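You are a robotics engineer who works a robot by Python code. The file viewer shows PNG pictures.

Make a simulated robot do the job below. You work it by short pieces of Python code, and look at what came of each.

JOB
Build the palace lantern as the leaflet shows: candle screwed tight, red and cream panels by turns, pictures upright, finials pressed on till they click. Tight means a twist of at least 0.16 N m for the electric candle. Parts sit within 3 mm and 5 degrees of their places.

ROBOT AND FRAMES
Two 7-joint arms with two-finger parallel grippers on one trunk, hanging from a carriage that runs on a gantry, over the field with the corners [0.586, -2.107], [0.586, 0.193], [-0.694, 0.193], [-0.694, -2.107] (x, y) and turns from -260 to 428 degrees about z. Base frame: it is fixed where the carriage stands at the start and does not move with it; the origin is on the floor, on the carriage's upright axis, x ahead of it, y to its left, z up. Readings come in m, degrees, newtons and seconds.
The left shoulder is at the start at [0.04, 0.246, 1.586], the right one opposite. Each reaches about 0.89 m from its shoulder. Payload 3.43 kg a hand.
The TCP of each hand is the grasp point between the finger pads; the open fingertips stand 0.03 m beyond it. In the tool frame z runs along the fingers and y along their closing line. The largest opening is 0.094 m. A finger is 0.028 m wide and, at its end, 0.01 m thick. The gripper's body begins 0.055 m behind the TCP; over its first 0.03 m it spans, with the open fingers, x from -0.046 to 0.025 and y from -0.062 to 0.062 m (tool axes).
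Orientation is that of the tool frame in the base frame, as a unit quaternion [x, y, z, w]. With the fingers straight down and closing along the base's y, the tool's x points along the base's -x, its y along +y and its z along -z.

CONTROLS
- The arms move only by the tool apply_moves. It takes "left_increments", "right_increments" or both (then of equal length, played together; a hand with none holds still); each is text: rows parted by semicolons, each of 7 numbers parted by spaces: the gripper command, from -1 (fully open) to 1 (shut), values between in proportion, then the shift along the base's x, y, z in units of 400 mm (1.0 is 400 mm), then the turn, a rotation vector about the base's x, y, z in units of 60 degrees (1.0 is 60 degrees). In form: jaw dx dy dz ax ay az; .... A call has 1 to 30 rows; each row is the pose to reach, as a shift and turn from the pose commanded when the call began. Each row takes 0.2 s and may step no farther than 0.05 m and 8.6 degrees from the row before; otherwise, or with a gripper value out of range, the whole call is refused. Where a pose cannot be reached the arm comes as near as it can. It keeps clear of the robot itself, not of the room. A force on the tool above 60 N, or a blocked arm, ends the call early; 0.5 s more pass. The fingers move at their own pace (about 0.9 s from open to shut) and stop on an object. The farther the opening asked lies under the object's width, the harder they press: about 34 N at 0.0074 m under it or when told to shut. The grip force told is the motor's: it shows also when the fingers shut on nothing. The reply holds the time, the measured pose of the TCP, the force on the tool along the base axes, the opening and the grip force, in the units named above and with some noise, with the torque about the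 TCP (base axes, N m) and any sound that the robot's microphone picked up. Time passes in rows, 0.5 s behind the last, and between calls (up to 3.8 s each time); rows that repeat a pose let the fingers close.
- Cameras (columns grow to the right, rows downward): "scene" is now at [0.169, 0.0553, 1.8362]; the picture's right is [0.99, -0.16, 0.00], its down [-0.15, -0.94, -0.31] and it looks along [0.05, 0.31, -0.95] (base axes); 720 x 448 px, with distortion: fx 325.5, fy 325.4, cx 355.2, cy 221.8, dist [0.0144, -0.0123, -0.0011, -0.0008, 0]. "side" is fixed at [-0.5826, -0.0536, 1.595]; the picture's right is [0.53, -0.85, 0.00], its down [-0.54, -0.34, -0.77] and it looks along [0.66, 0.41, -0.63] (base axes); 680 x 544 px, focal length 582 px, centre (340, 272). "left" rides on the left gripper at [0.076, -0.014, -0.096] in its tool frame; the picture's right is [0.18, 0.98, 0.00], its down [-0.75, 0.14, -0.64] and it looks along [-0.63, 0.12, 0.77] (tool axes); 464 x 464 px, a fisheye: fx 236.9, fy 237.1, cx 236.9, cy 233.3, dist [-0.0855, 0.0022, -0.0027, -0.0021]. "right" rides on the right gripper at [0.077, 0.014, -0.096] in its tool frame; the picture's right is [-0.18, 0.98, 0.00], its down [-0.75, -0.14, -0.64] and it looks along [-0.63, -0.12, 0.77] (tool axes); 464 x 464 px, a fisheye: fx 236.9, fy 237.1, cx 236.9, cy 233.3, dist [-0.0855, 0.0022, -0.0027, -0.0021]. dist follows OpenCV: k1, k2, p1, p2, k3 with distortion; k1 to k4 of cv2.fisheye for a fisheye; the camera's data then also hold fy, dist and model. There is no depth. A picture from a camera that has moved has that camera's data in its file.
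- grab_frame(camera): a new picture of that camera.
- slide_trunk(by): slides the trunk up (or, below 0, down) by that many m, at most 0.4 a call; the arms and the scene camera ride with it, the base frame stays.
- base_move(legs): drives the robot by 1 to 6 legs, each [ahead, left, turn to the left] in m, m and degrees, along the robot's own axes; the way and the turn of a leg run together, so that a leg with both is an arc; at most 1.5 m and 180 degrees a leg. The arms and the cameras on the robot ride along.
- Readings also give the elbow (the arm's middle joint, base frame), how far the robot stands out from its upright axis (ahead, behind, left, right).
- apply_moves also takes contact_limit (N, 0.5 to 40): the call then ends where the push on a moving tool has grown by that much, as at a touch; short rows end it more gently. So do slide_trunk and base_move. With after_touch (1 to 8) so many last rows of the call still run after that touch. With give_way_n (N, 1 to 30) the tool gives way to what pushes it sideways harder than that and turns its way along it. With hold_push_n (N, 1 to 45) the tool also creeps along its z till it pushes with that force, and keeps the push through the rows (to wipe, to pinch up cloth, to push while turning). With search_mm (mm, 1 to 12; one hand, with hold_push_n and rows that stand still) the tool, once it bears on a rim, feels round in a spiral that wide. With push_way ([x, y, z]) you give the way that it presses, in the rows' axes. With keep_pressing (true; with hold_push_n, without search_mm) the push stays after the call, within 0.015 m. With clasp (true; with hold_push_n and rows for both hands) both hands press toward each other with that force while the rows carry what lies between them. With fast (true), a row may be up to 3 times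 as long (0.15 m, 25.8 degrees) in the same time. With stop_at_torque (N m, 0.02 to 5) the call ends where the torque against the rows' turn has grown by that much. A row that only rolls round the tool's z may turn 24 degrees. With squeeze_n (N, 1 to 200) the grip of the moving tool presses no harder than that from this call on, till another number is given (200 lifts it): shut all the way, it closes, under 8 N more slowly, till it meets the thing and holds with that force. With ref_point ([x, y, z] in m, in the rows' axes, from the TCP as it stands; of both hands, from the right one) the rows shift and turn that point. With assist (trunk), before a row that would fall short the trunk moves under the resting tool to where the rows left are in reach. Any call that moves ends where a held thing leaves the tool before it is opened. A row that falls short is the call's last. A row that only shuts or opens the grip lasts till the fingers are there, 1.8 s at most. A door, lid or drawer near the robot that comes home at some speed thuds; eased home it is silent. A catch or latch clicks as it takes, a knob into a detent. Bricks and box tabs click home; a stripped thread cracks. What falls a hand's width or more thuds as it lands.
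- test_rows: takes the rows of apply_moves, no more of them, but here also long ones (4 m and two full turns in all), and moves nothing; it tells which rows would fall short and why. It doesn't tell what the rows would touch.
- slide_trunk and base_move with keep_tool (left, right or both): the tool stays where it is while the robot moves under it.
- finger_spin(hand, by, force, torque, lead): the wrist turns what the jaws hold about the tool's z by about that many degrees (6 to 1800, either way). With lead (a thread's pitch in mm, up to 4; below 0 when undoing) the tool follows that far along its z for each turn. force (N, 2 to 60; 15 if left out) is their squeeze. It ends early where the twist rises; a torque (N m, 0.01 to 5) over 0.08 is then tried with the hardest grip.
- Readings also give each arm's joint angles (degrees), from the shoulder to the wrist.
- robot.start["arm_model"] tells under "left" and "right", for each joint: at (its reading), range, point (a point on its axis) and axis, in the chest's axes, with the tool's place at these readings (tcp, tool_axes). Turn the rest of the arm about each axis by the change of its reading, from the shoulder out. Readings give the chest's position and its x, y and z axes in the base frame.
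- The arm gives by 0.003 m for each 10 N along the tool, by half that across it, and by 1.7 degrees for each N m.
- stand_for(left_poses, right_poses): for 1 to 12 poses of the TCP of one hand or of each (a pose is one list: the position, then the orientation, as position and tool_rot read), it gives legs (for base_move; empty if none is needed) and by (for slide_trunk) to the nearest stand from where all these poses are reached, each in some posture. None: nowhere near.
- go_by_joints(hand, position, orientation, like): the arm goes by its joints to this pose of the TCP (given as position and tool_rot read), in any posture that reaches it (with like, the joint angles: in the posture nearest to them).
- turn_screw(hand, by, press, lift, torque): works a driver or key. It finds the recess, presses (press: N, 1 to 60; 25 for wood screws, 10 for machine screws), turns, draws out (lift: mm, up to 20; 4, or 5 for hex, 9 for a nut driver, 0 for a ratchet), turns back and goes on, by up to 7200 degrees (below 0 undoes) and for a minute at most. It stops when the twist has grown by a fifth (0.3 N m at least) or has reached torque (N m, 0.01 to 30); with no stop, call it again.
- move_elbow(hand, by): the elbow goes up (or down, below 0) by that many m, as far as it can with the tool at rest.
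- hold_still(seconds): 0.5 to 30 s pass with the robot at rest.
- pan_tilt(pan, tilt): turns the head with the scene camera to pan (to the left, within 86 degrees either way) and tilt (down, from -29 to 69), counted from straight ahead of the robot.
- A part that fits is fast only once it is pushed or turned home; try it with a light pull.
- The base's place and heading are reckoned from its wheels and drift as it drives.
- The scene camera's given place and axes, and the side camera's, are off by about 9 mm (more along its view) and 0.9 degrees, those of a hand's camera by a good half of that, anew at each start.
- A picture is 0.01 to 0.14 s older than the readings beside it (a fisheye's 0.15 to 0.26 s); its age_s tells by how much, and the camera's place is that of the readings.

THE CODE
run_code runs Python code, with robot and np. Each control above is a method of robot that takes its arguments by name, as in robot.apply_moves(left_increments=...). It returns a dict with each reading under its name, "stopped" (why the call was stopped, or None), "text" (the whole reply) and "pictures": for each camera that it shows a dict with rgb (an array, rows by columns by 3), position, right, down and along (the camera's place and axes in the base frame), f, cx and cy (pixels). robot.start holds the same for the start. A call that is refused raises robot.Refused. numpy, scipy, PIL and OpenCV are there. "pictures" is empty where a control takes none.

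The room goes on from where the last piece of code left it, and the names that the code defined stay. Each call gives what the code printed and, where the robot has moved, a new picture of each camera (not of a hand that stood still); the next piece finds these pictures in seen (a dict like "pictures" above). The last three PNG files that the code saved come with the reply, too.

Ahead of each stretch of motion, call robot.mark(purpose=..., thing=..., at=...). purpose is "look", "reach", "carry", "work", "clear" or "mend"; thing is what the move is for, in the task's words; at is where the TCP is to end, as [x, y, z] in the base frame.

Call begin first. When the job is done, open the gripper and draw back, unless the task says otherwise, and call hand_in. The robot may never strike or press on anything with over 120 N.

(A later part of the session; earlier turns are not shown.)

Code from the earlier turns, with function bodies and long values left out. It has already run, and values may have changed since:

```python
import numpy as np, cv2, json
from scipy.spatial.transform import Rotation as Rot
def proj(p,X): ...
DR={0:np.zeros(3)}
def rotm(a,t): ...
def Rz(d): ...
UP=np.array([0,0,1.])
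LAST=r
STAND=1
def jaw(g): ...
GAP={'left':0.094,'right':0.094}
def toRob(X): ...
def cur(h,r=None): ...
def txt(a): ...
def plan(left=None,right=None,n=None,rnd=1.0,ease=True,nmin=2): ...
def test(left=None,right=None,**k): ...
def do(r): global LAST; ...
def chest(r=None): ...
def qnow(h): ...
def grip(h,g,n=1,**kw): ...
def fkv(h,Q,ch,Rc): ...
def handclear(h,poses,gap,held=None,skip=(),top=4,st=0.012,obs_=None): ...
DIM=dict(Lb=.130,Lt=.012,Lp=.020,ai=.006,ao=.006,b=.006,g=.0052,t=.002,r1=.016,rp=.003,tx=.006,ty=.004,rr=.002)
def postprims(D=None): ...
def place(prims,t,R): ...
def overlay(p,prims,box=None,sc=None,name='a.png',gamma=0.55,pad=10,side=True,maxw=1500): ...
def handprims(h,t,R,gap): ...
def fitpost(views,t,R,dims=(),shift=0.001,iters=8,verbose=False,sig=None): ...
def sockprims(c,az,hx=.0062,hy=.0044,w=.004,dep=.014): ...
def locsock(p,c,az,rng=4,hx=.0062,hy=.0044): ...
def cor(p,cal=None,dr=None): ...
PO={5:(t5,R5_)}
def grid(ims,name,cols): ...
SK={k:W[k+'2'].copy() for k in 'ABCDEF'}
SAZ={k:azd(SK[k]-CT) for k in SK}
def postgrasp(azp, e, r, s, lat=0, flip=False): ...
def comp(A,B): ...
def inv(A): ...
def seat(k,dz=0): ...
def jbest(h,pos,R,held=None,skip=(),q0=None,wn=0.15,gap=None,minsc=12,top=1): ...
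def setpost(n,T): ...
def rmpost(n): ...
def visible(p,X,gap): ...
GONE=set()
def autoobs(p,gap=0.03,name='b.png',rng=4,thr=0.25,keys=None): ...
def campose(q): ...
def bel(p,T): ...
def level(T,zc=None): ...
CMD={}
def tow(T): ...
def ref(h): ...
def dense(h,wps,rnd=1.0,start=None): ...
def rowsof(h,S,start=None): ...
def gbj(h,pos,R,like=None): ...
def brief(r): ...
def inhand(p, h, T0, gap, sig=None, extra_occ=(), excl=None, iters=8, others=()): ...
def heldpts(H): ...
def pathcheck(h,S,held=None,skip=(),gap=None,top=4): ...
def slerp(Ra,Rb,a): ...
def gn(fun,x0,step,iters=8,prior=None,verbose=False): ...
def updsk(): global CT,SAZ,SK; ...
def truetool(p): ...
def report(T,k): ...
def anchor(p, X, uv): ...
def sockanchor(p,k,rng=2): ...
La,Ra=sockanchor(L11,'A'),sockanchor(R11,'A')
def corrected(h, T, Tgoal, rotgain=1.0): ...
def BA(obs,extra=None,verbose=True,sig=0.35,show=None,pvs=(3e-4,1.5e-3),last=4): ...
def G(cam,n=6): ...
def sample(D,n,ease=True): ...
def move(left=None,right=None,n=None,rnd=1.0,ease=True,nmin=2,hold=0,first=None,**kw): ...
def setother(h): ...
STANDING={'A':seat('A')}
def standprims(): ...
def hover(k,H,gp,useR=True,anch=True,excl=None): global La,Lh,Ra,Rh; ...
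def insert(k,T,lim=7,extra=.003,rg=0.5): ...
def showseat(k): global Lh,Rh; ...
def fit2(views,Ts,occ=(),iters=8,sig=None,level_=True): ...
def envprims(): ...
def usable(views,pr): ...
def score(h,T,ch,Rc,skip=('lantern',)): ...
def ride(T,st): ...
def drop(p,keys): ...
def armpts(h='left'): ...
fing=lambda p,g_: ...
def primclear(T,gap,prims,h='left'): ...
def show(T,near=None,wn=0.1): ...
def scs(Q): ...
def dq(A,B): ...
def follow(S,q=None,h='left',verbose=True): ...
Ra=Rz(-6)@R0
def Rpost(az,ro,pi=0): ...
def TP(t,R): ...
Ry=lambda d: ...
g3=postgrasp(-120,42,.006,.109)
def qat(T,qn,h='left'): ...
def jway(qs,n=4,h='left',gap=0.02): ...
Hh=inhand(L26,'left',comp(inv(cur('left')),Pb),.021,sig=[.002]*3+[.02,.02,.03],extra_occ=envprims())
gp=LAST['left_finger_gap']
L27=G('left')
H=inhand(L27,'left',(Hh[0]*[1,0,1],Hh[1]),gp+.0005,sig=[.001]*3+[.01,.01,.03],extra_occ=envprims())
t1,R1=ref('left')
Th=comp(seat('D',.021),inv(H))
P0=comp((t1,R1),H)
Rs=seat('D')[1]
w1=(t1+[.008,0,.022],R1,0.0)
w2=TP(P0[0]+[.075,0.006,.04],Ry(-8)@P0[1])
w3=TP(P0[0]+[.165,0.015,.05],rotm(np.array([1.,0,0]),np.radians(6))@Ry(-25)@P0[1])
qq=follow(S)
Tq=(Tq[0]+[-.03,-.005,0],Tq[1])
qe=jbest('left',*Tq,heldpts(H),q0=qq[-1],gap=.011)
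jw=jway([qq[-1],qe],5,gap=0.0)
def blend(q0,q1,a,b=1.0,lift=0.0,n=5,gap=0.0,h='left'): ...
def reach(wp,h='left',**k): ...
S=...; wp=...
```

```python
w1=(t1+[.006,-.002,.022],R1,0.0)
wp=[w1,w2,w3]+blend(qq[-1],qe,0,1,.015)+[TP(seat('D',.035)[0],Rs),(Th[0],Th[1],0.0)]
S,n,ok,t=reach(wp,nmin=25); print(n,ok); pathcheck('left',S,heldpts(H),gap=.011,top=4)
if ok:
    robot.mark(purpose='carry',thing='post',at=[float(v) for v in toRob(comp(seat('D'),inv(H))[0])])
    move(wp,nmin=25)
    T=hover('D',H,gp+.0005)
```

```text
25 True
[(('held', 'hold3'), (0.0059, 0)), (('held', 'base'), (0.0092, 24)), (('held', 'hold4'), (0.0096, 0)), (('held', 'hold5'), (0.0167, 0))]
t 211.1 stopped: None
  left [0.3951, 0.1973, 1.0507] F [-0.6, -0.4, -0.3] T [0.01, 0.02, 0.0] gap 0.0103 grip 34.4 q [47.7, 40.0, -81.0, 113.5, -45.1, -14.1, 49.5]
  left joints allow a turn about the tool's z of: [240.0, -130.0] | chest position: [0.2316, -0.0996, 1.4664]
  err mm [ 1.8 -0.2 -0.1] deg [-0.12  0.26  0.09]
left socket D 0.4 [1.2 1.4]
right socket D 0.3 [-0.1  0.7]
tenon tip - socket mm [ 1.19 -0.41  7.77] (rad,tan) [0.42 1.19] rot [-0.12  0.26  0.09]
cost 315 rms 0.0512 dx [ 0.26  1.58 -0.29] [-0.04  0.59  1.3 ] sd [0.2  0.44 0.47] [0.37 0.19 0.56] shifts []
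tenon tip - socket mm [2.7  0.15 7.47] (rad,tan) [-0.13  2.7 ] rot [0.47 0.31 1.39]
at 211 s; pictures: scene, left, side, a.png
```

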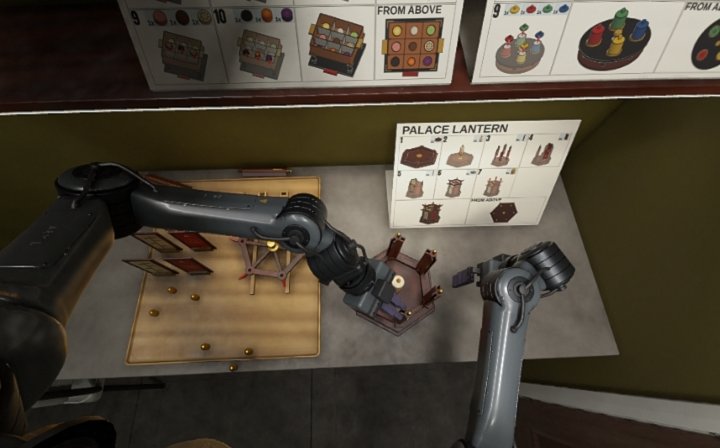

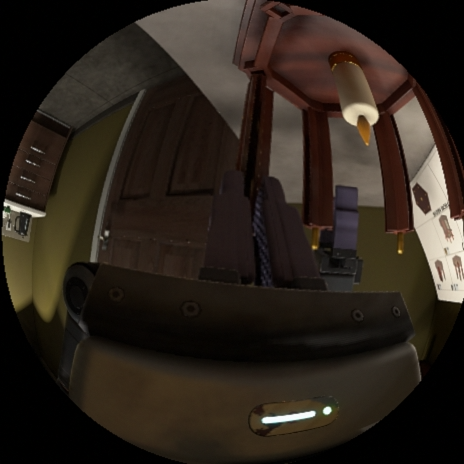

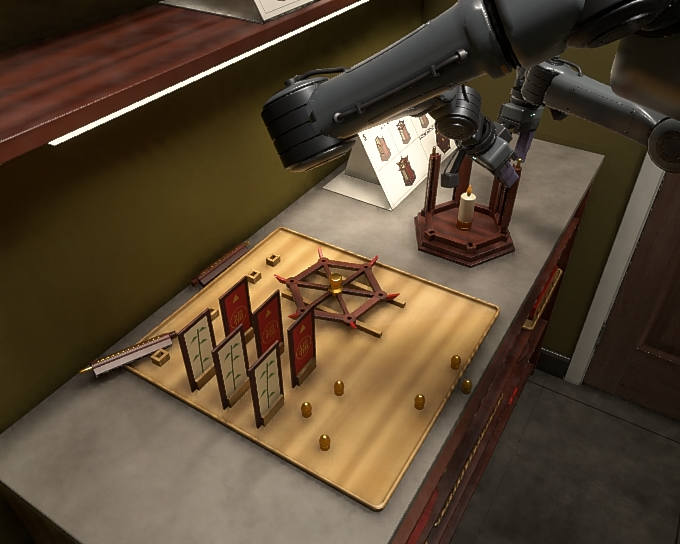

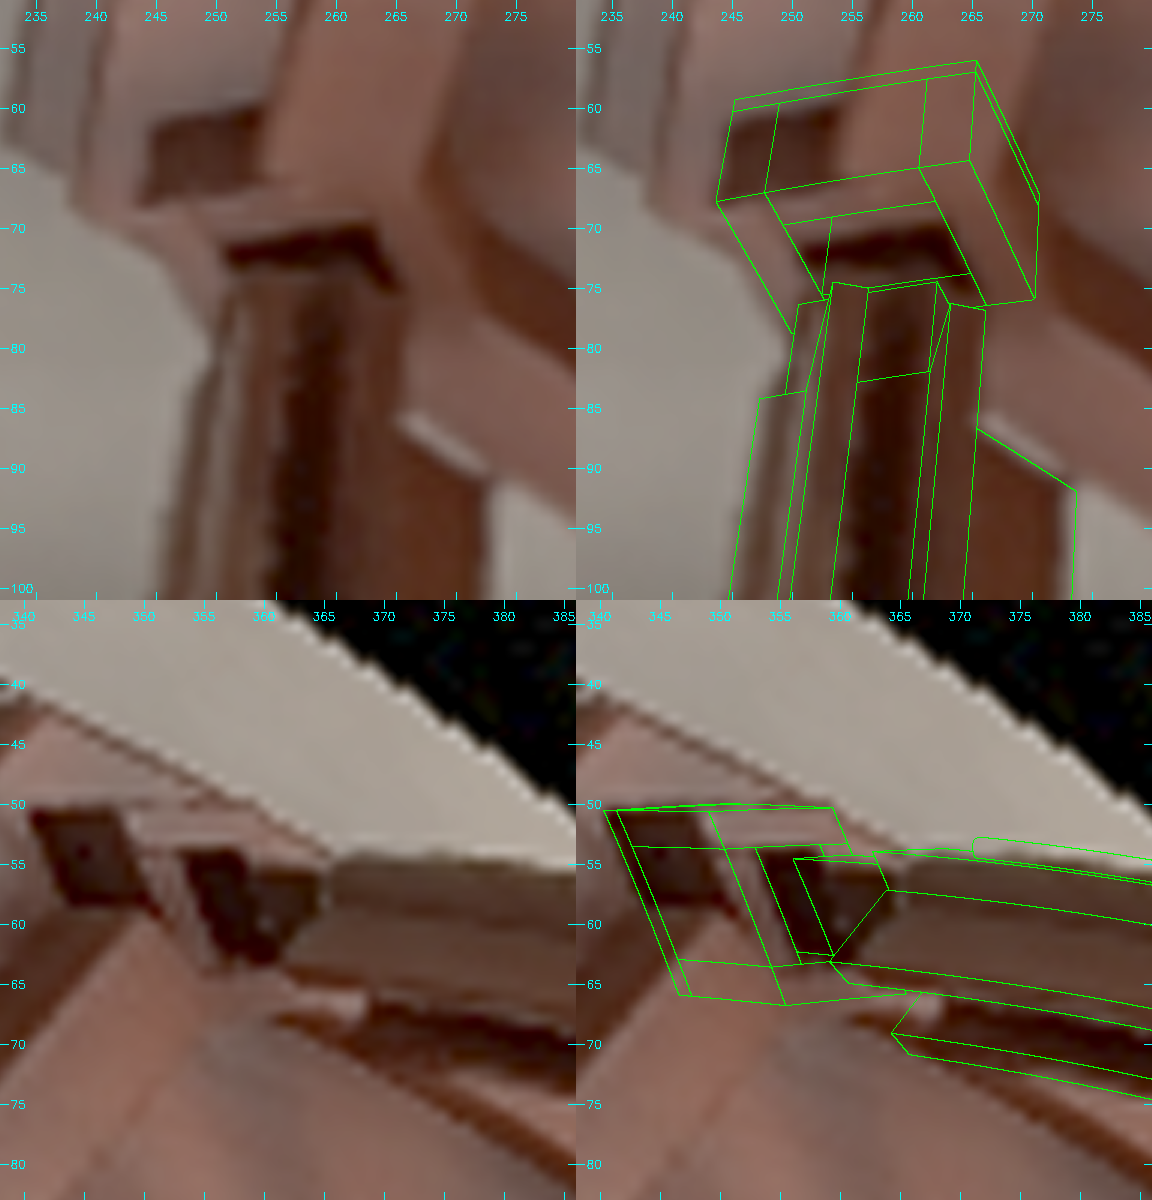

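```python
def refit(k,H,gp,dL=None,dR=None,T0=None,sig=[.002]*3+[.005,.005,.02],occR=None,wR=1.0,box=24):
    global La,Ra
    La=anchor(Lh,SK[k],proj(cor(Lh),SK[k])[0]+dL) if dL is not None else Lh
    Ra=anchor(Rh,SK[k],proj(cor(Rh),SK[k])[0]+dR) if dR is not None else Rh
    Tt=truetool(La); T0=T0 or comp(Tt,H); report(T0,k); occ=handprims('left',*Tt,gp)
    vs=[(La,dict(occ=occ,grow=3,pad=3)),(Ra,dict(occ=occ+(standprims() if occR is None else occR),pad=3,w=wR))]
    tt,RR,_=fitpost(vs,*T0,shift=0,sig=sig); report((tt,RR),k)
    pr=place(postprims(),tt,RR)+sockprims(SK[k],SAZ[k]); ims=[]
    for p in(La,Ra):
        u,v=proj(cor(p),SK[k]+UP*.008)[0]; ims.append(overlay(p,pr,name=None,box=(int(u)-box,int(v)-box,int(u)+box,int(v)+box),sc=288//box))
    grid(ims,'a.png',1); return tt,RR
T=refit('D',H,gp+.0005,[1.2,1.4],[-.1,.7],occR=[])
overlay(Ra,place(postprims(),*T)+standprims(),name='b.png',box=(280,20,464,160),sc=5)
```

```text
tenon tip - socket mm [-0.22 -1.14  6.86] (rad,tan) [ 1.14 -0.23] rot [-0.21  0.67 -0.11]
cost 318 rms 0.0515 dx [ 0.23  1.49 -0.57] [0.16 0.45 1.17] sd [0.17 0.39 0.5 ] [0.24 0.15 0.52] shifts []
tenon tip - socket mm [ 1.47 -0.74  6.28] (rad,tan) [0.75 1.46] rot [0.26 0.52 1.05]
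at 211 s; pictures: a.png, b.png
```

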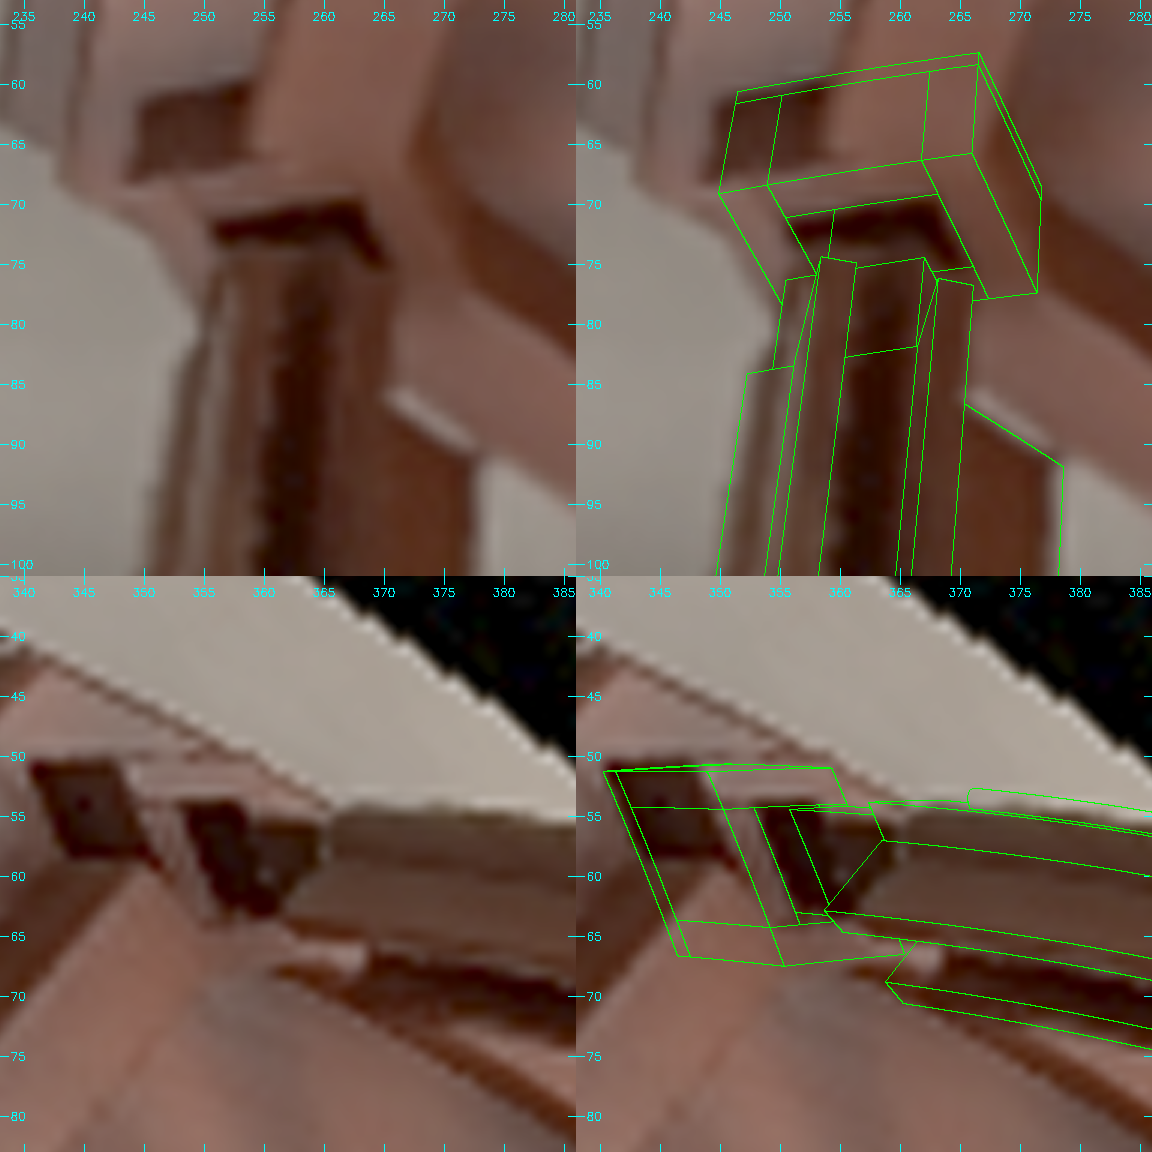

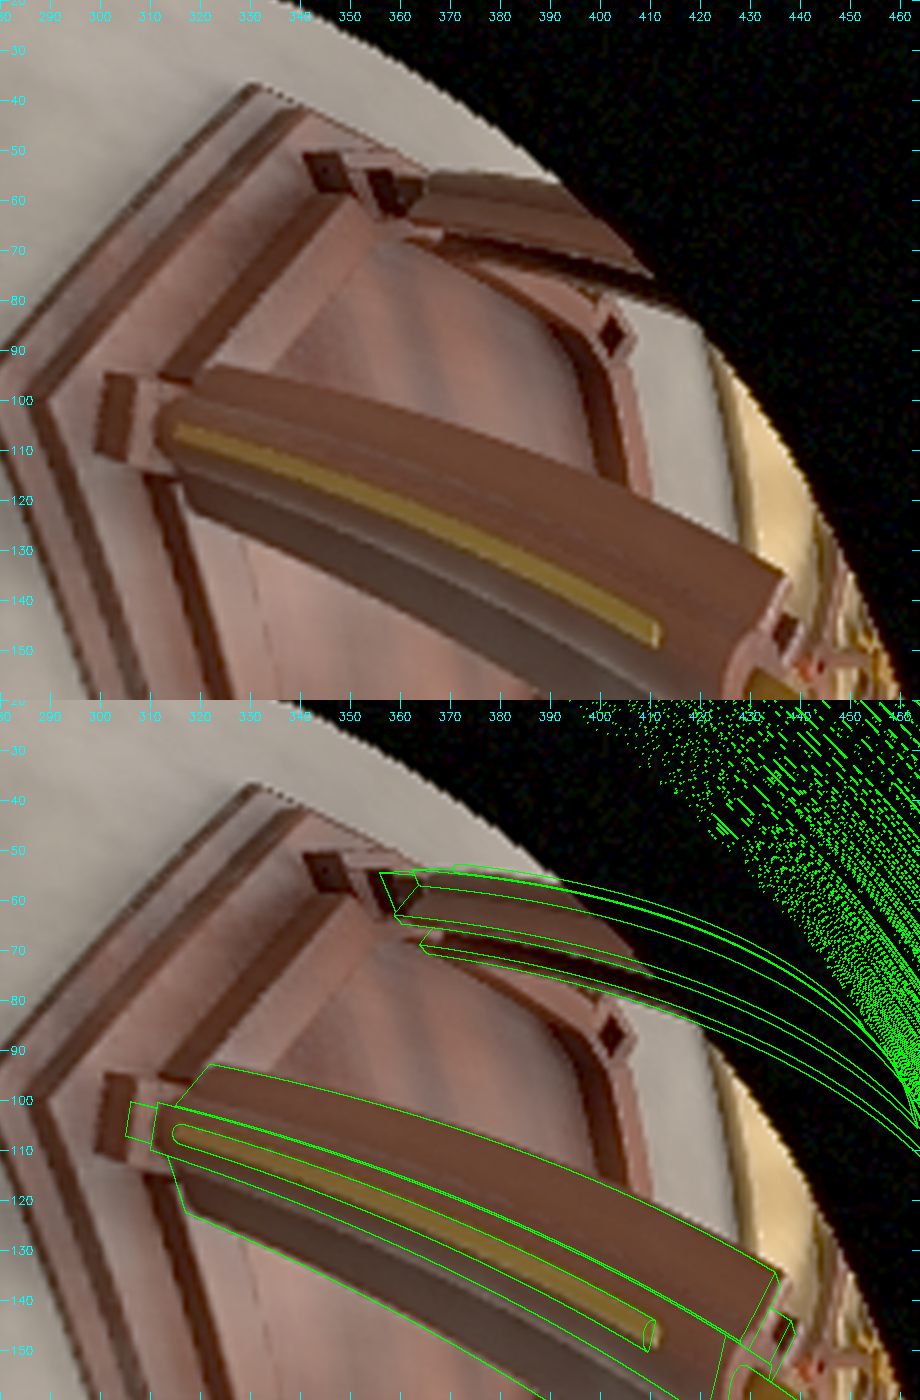

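```python
def shiftfit(T,items,X=None):
    X=T[0] if X is None else X; A=[];b=[]
    for p,d in items:
        q=cor(p); u0=proj(q,X)[0]; J=np.stack([(proj(q,X+e*.001)[0]-u0) for e in np.eye(3)],1); A.append(J); b.append(d)
    A=np.concatenate(A); b=np.concatenate(b); x=np.linalg.lstsq(A,b,rcond=None)[0]; print('shift mm',x.round(2),'res',(A@x-b).round(2)); return T[0]+x/1000,T[1]
def showfit(T,k,box=24):
    pr=place(postprims(),*T)+sockprims(SK[k],SAZ[k]); ims=[]
    for p in(La,Ra):
        u,v=proj(cor(p),SK[k]+UP*.008)[0]; ims.append(overlay(p,pr,name=None,box=(int(u)-box,int(v)-box,int(u)+box,int(v)+box),sc=288//box))
    grid(ims,'a.png',1)
T2=shiftfit(T,[(La,[-.2,-.3]),(Ra,[2.2,.9])]); report(T2,'D'); showfit(T2,'D')
```

```text
shift mm [-1.8   0.69  1.52] res [ 0.17 -0.02  0.07 -0.24]
tenon tip - socket mm [-0.33 -0.06  7.8 ] (rad,tan) [ 0.05 -0.33] rot [0.26 0.52 1.05]
at 211 s; pictures: a.png
```

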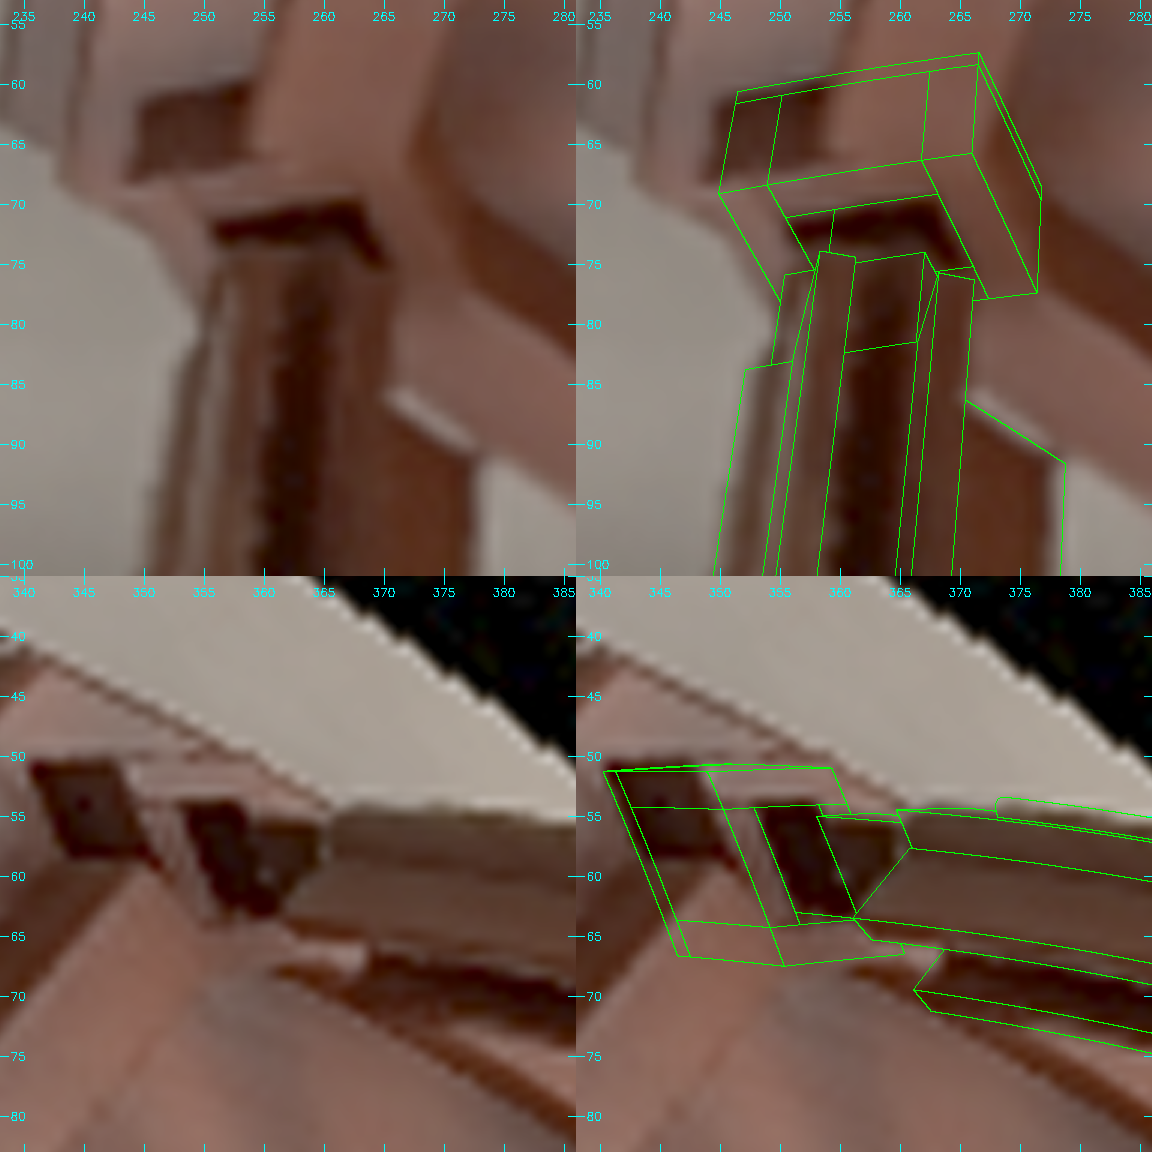

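```python
robot.mark(purpose='work',thing='post',at=[float(v) for v in toRob(comp(seat('D'),inv(H))[0])])
T2=(T2[0]+[0,.0002,0],T2[1])
insert('D',T2,rg=0.3); showseat('D')
```

```text
t 212.5 stopped: stopped in row 5 (left hand): the force on the tool changed by as much as was asked; the commanded pose now lies on the row's line, as far along as the tool got
  left [0.3939, 0.1982, 1.0455] F [-0.1, -0.1, 0.3] T [0.01, -0.02, 0.0] gap 0.0103 grip 33.7 q [47.3, 39.9, -81.2, 112.7, -44.8, -13.5, 48.2]
  left joints allow a turn about the tool's z of: [240.0, -130.0] | chest position: [0.2316, -0.0996, 1.4663]
  err mm [ 0.   0.6 18.6] deg [ 0.14  0.26 -0.06]
went 5.2; tenon in by -2.6 mm
at 212 s; pictures: scene, left, side, a.png
```

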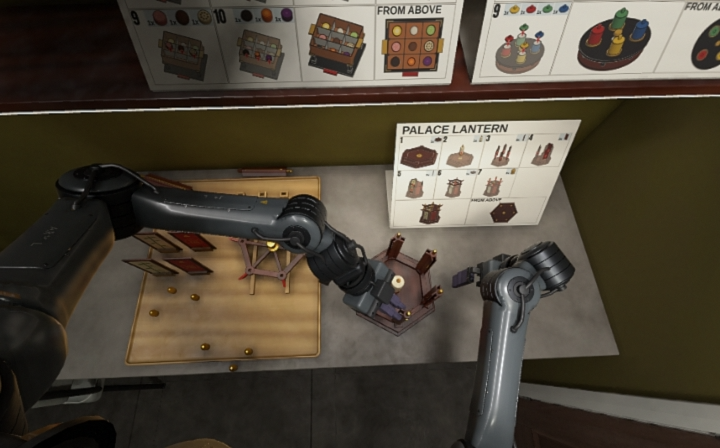

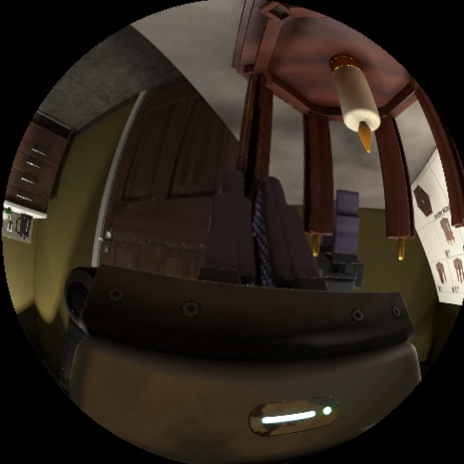

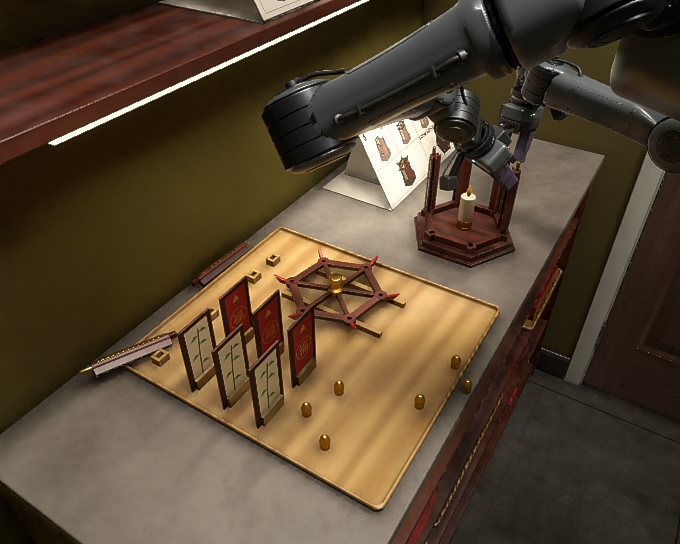

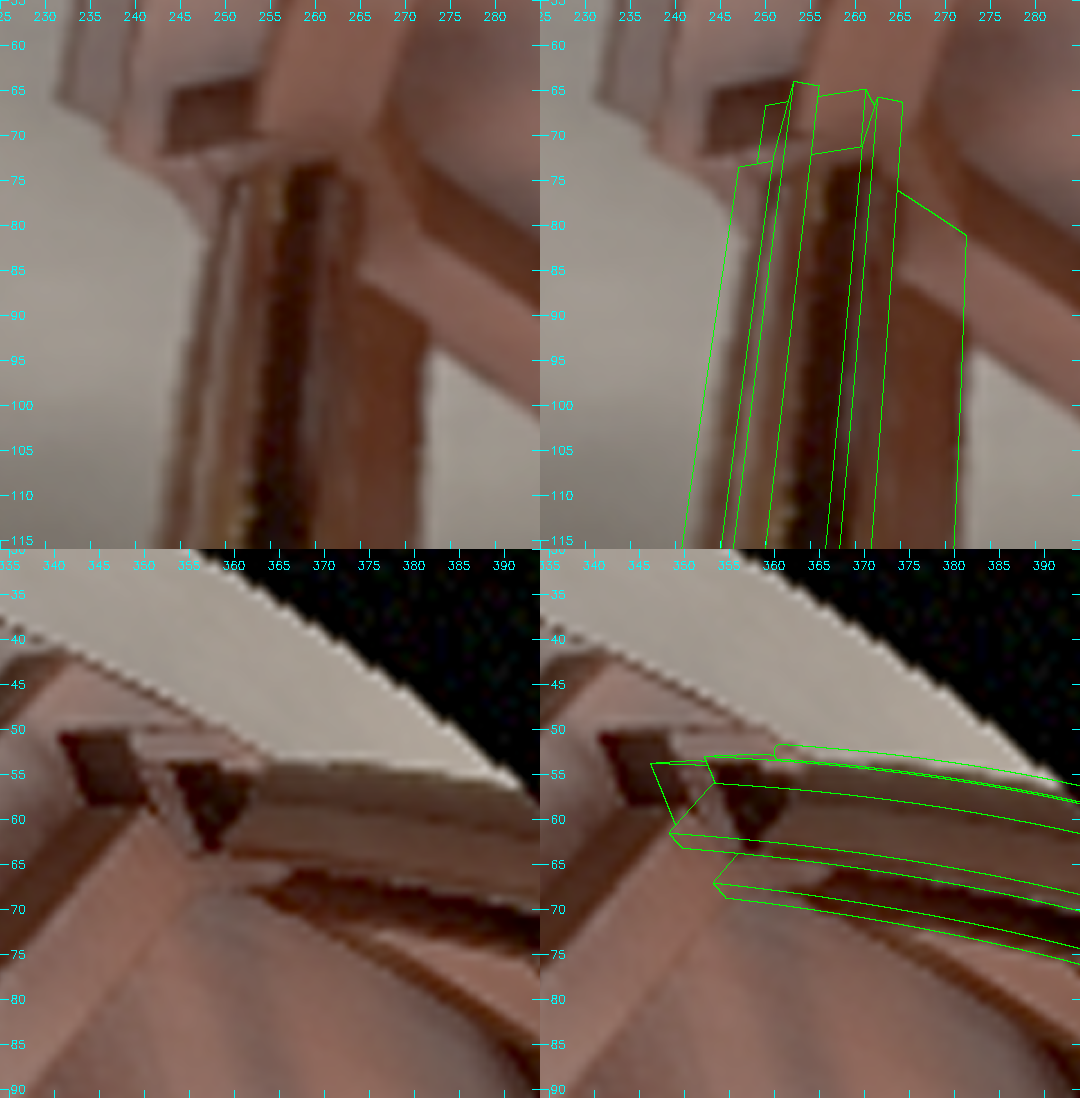

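```python
Hm=comp(inv(truetool(La)),T2)
print(locsock(Lh,SK['D'],SAZ['D'],3)[1:],locsock(Rh,SK['D'],SAZ['D'],3)[1:])
La=anchor(Lh,SK['D'],proj(cor(Lh),SK['D'])[0]+[1.0,1.4]); Ra=anchor(Rh,SK['D'],proj(cor(Rh),SK['D'])[0]+[0,.4])
T3=comp(truetool(La),Hm); report(T3,'D'); showfit(T3,'D',18)
```

```text
(np.float64(0.6007704851147845), array([2.5, 1.2])) (np.float64(0.3416702613636108), array([-0. ,  0.6]))
tenon tip - socket mm [-1.4   1.35  2.59] (rad,tan) [-1.36 -1.39] rot [0.44 0.43 0.64]
at 212 s; pictures: a.png
```

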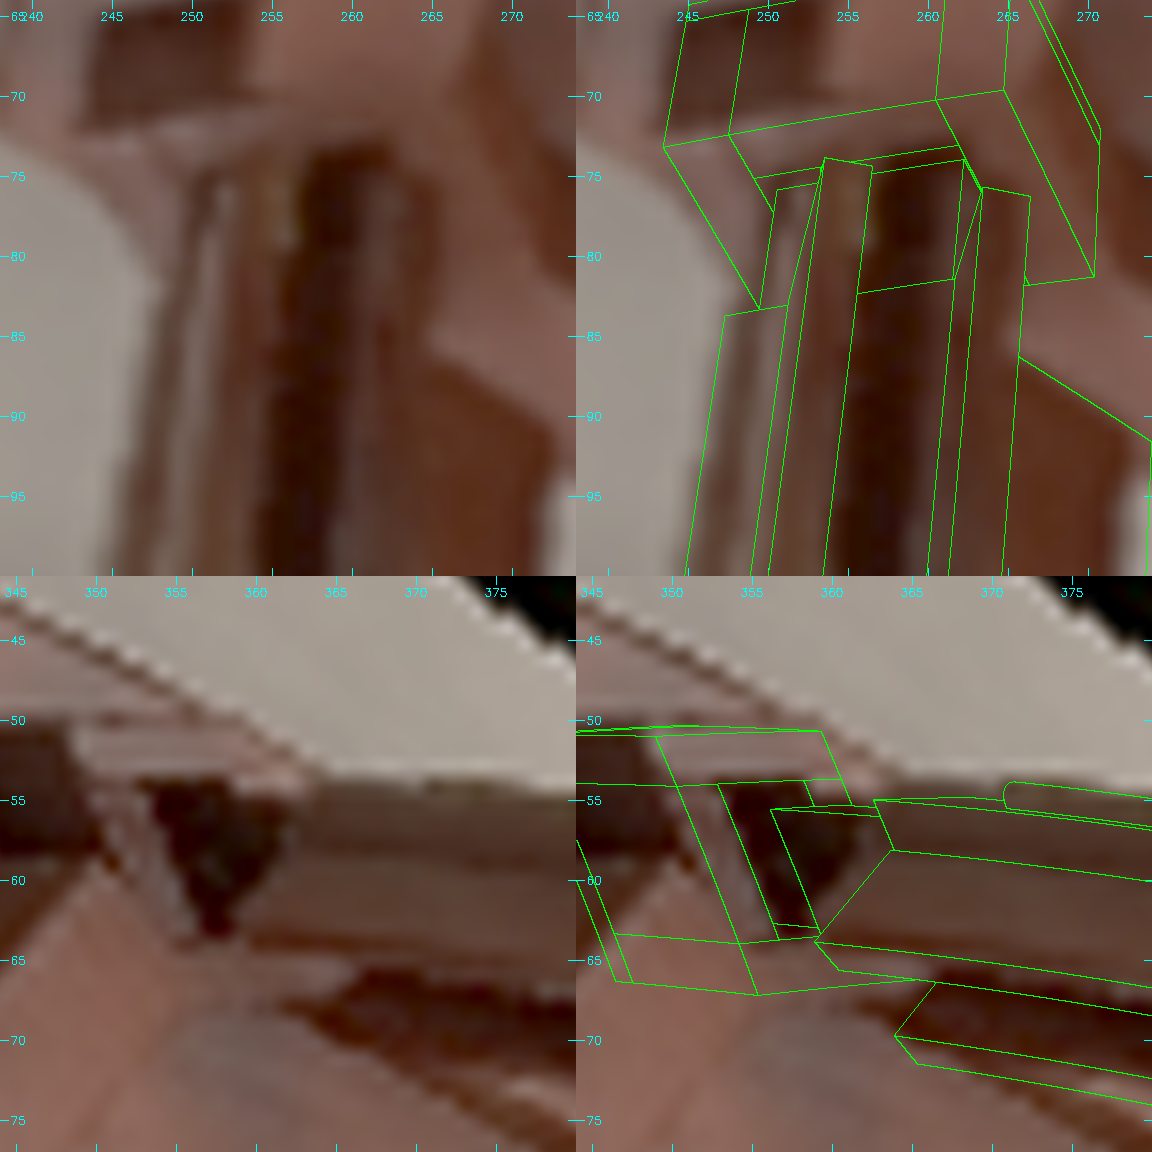

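```python
T4=shiftfit(T3,[(La,[-.8,0]),(Ra,[-.4,-.7])]); report(T4,'D')
e=(T4[0]-T4[1][:,2]*DIM['Lt']-SK['D']); t,R=ref('left'); c0=cur('left')[0].copy()
robot.mark(purpose='mend',thing='post',at=[float(v) for v in toRob(comp(seat('D'),inv(H))[0])])
move([(t+[-e[0],-e[1],.0005],R,0.0)],n=2,ease=False)
print('moved',((cur('left')[0]-c0)*1000).round(2),'wanted',(-e*1000).round(2))
Lh,Rh=G('left'),G('right'); La=anchor(Lh,SK['D'],proj(cor(Lh),SK['D'])[0]+[1.0,1.4]); Ra=anchor(Rh,SK['D'],proj(cor(Rh),SK['D'])[0]+[0,.5])
T5=(T4[0]+cur('left')[0]-c0,T4[1]); report(T5,'D'); showfit(T5,'D',18)
```

```text
shift mm [ 0.05 -0.79 -0.23] res [-0.02  0.   -0.01  0.04]
tenon tip - socket mm [-1.35  0.56  2.36] (rad,tan) [-0.57 -1.35] rot [0.44 0.43 0.64]
t 213.1 stopped: None
  left [0.3951, 0.1957, 1.0452] F [0.3, -0.7, -0.7] T [-0.01, -0.03, 0.02] gap 0.0103 grip 34.0 q [47.3, 39.7, -81.3, 112.7, -44.9, -13.8, 48.3]
  left joints allow a turn about the tool's z of: [240.0, -130.0] | chest position: [0.2316, -0.0997, 1.4663]
  err mm [-0.2 -1.9 -0.8] deg [-0.07  0.13 -0.05]
moved [ 1.2 -2.5 -0.3] wanted [ 1.35 -0.56 -2.36]
tenon tip - socket mm [-0.16 -1.94  2.06] (rad,tan) [ 1.94 -0.17] rot [0.44 0.43 0.64]
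at 213 s; pictures: scene, side, a.png
```

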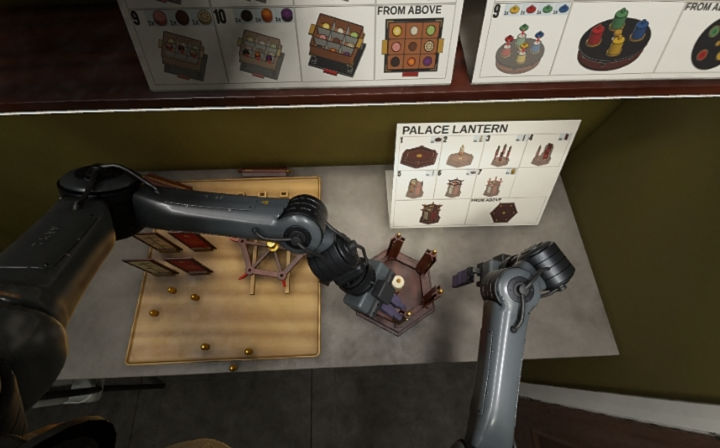

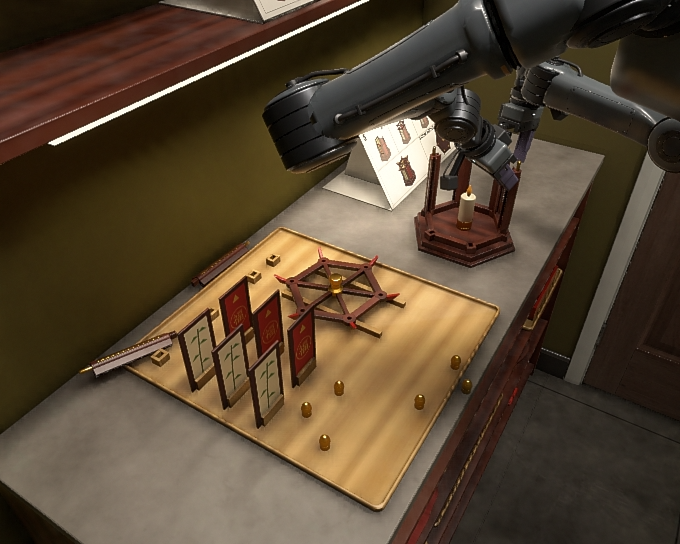

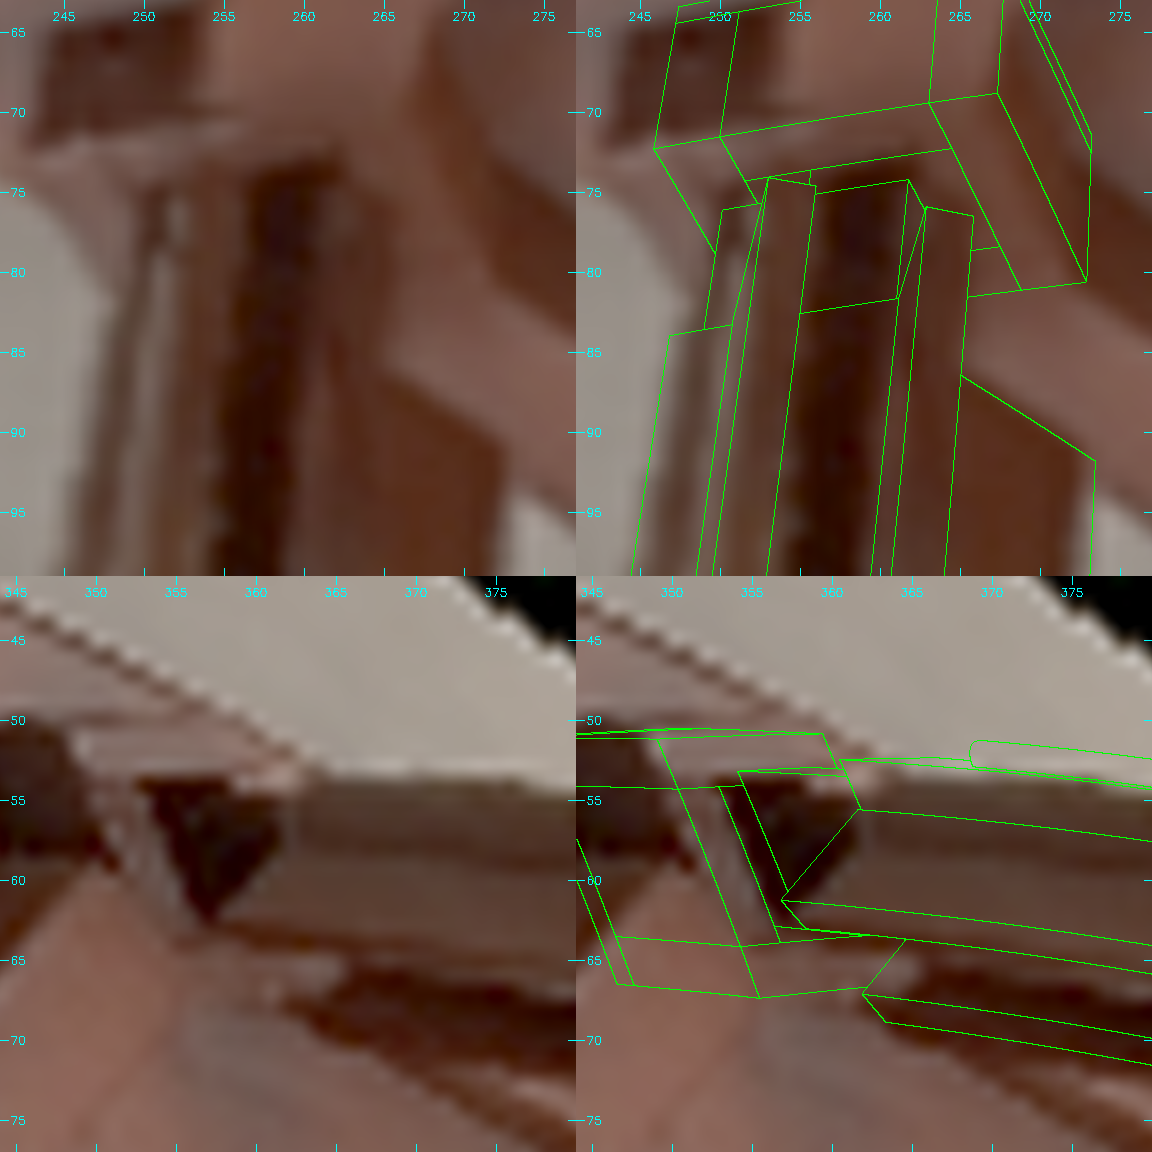

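```python
def nudge(h,d,n=1,rot=(0,0,0),g=None,pre=None,**kw):
    # plain increments (world axes) from the commanded pose
    g=GAP[h] if g is None else g; Z=Rz(-np.degrees(DR[STAND][2])); rows=[]
    p0=np.zeros(3) if pre is None else np.array(pre,float)
    if pre is not None: rows+= [np.r_[jaw(g),Z@p0/.4,Z@np.array(rot)/60]]*2
    for a in np.arange(1,n+1)/n: rows.append(np.r_[jaw(g),Z@(p0+np.array(d)*a)/.4,Z@np.array(rot)*(a if pre is None else 1)/60])
    z0=cur(h)[0].copy(); r=robot.apply_moves(**{h+'_increments':txt(np.array(rows))},**kw); do(r); GAP[h]=g; CMD.pop(h,None); print('  moved mm',((cur(h)[0]-z0)*1000).round(1)); return r
robot.mark(purpose='work',thing='post',at=[float(v) for v in toRob(comp(seat('D'),inv(H))[0])])
nudge('left',[0,0,-.018],6,contact_limit=7); showseat('D')
```

```text
t 215.0 stopped: stopped in row 6 (left hand): the force on the tool changed by as much as was asked; the commanded pose now lies on the row's line, as far along as the tool got
  left [0.3944, 0.1969, 1.0312] F [-0.5, -1.0, 0.9] T [-0.08, -0.11, -0.01] gap 0.0103 grip 34.1 q [46.0, 39.3, -81.7, 110.7, -43.3, -13.4, 46.0]
  left joints allow a turn about the tool's z of: [240.0, -140.0] | chest position: [0.2316, -0.0996, 1.4663]
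  moved mm [ -0.7   1.2 -14. ]
at 215 s; pictures: scene, left, side, a.png
```

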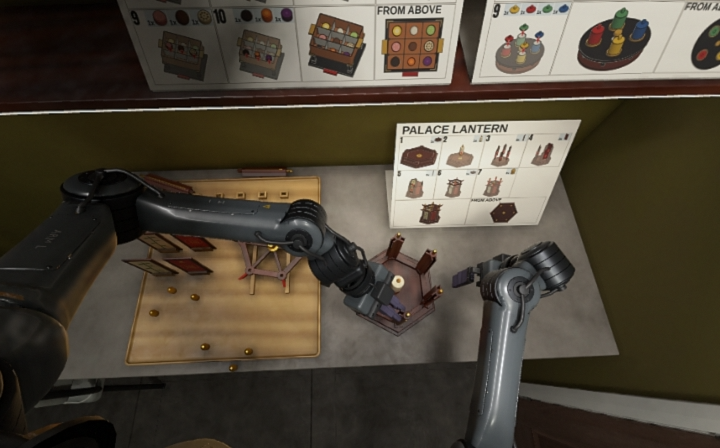

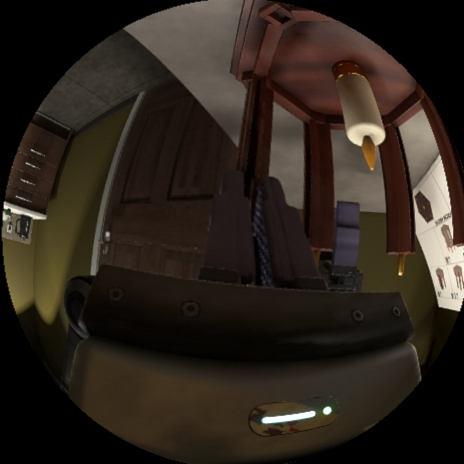

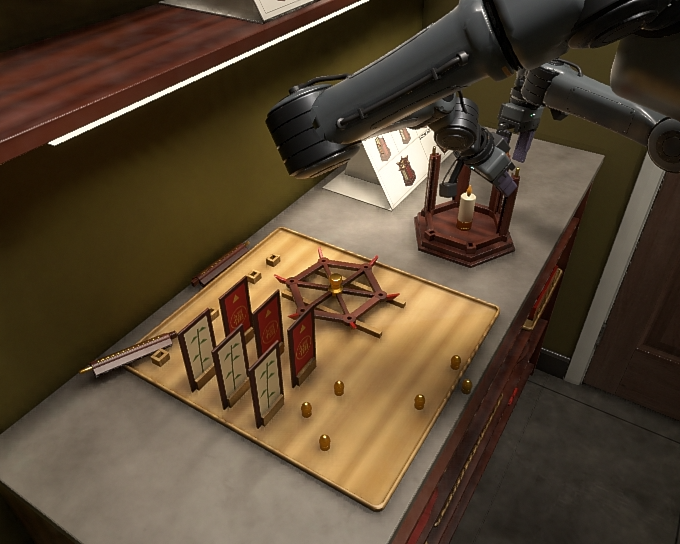

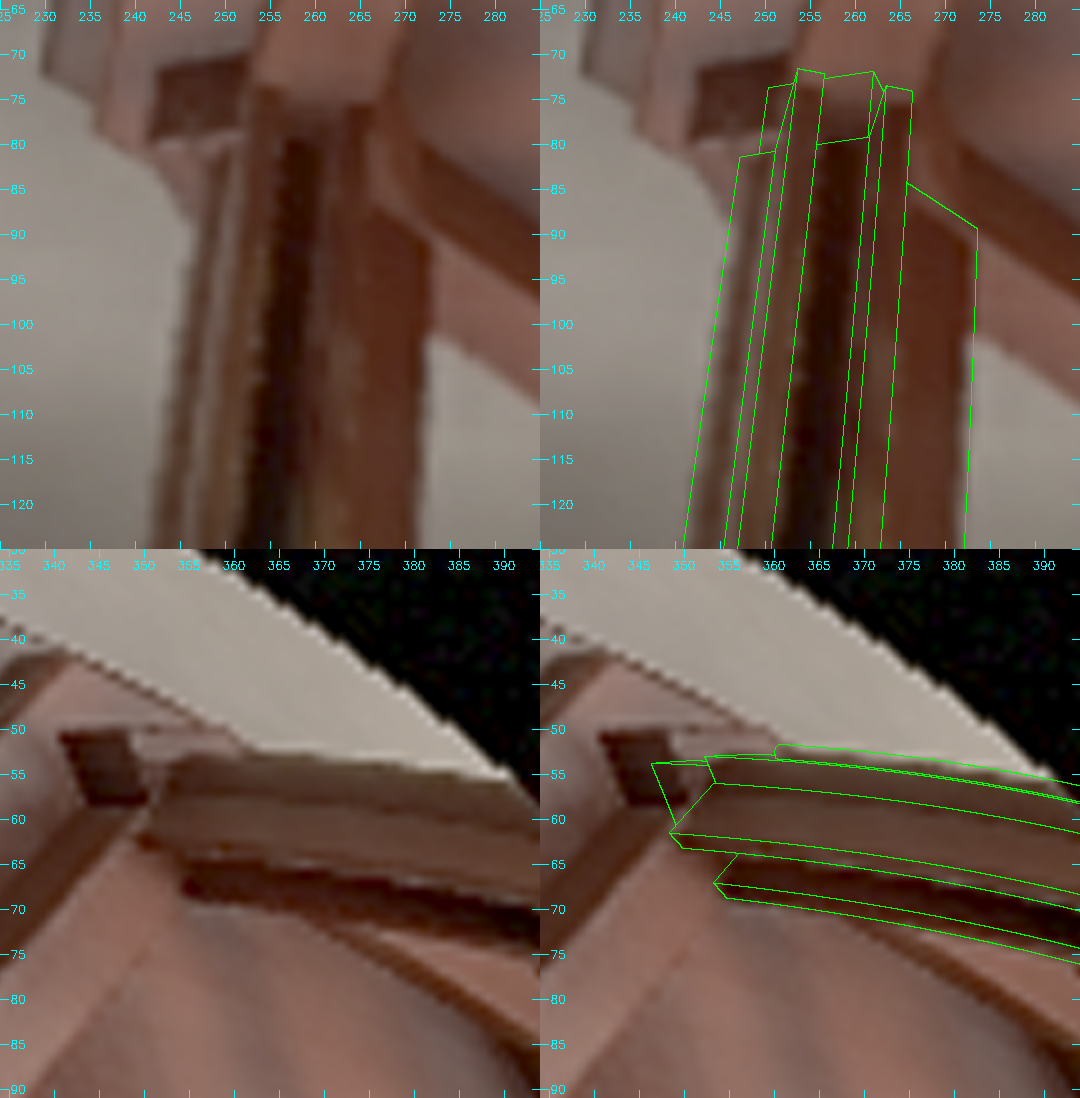

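```python
STANDING['D']=seat('D'); setpost('D',seat('D')); GONE.add('D2')
g2=postgrasp(-11,90,-.008,.075); Tg=comp(PO[2],g2); Tp=(Tg[0]-Tg[1][:,2]*.05,Tg[1]); print(Tg[0],Tp[0],show(Tg),show(Tp))
print(handclear('left',[Tg],.044,top=8))
t1,R1=cur('left'); GAP['left']=.024
w1=(t1-R1[:,2]*.045,R1,.024); qb=qat(w1[:2],qnow('left'))
Tq=(Tp[0]+[.03,-.01,.05],Tp[1]); qe=jbest('left',*Tq,q0=qb,gap=.044)
for a,b,l in((0,0,.05),(0,1,.05),(.5,1,.04),(1,1,.03)):
    wp=[w1]+blend(qb,qe,a,b,l,gap=.044)+[(Tp[0],Tp[1],.044)]
    S,n,ok,t=reach(wp+[(Tg[0],Tg[1],.044)]); print(a,b,n,ok,t[:110]); S,_=plan(wp); pathcheck('left',S,gap=.044,top=4,skip=(('tip','postD'),('tip','pinD')))
```

```text
[-0.2087  0.5871  0.9064] [-0.2066  0.5753  0.9549] ([13, 36, 35, 43, -38, -55, 92], np.float64(25.0)) ([7, 43, 28, 54, -58, -51, 119], np.float64(25.0))
[(('tip', 'rimL'), (0.0006, 0)), (('tip', 'post2'), (0.0039, 0)), (('body', 'wall'), (0.0064, 0)), (('tip', 'tray'), (0.0069, 0)), (('finger', 'post2'), (0.0105, 0)), (('tip', 'table'), (0.0109, 0)), (('tip', 'rimB'), (0.0112, 0)), (('tip', 'pin2'), (0.0173, 0))]
q [ 15.  15.  53.  79.  -6. -86.  50.] score 22.0
dev 0.436 sink 0.000 env -0.079 body 0.150 [(('tip', 'wall'), (-0.1146, 11)), (('finger', 'wall'), (-0.0965, 11)), (('body', 'wall'), (-0.0743, 12)), (('body', 'shelf'), (-0.0275, 6))]
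0 0 27 True every row is in reach
[(('tip', 'red1'), (0.0181, 18)), (('body', 'wall'), (0.0181, 25)), (('tip', 'cream1'), (0.0284, 19)), (('body', 'cream1'), (0.031, 25))]
0 1 30 False left hand would fall short: row 25, 26, 27, 28, 29, 30 (row 25: the arm is stretched; short by 0.014 m and 174
[(('body', 'wall'), (0.0181, 28)), (('finger', 'red1'), (0.0265, 20)), (('tip', 'red1'), (0.0272, 18)), (('body', 'cream1'), (0.031, 28))]
0.5 1 30 False left hand would fall short: row 25, 26, 27, 28, 29, 30 (row 25: the arm is stretched; short by 0.018 m and 193
[(('tip', 'wall'), (0.0101, 19)), (('body', 'shelf'), (0.0124, 15)), (('body', 'wall'), (0.0181, 28)), (('finger', 'wall'), (0.0226, 20))]
1 1 32 False left hand would fall short: row 25, 26, 27, 28, 29, 30 (row 25: the arm is stretched; short by 0.027 m and 205
[(('tip', 'wall'), (-0.0997, 20)), (('finger', 'wall'), (-0.0838, 20)), (('body', 'wall'), (-0.0702, 21)), (('finger', 'shelf'), (-0.0275, 12))]
at 215 s; pictures: scene, side
```

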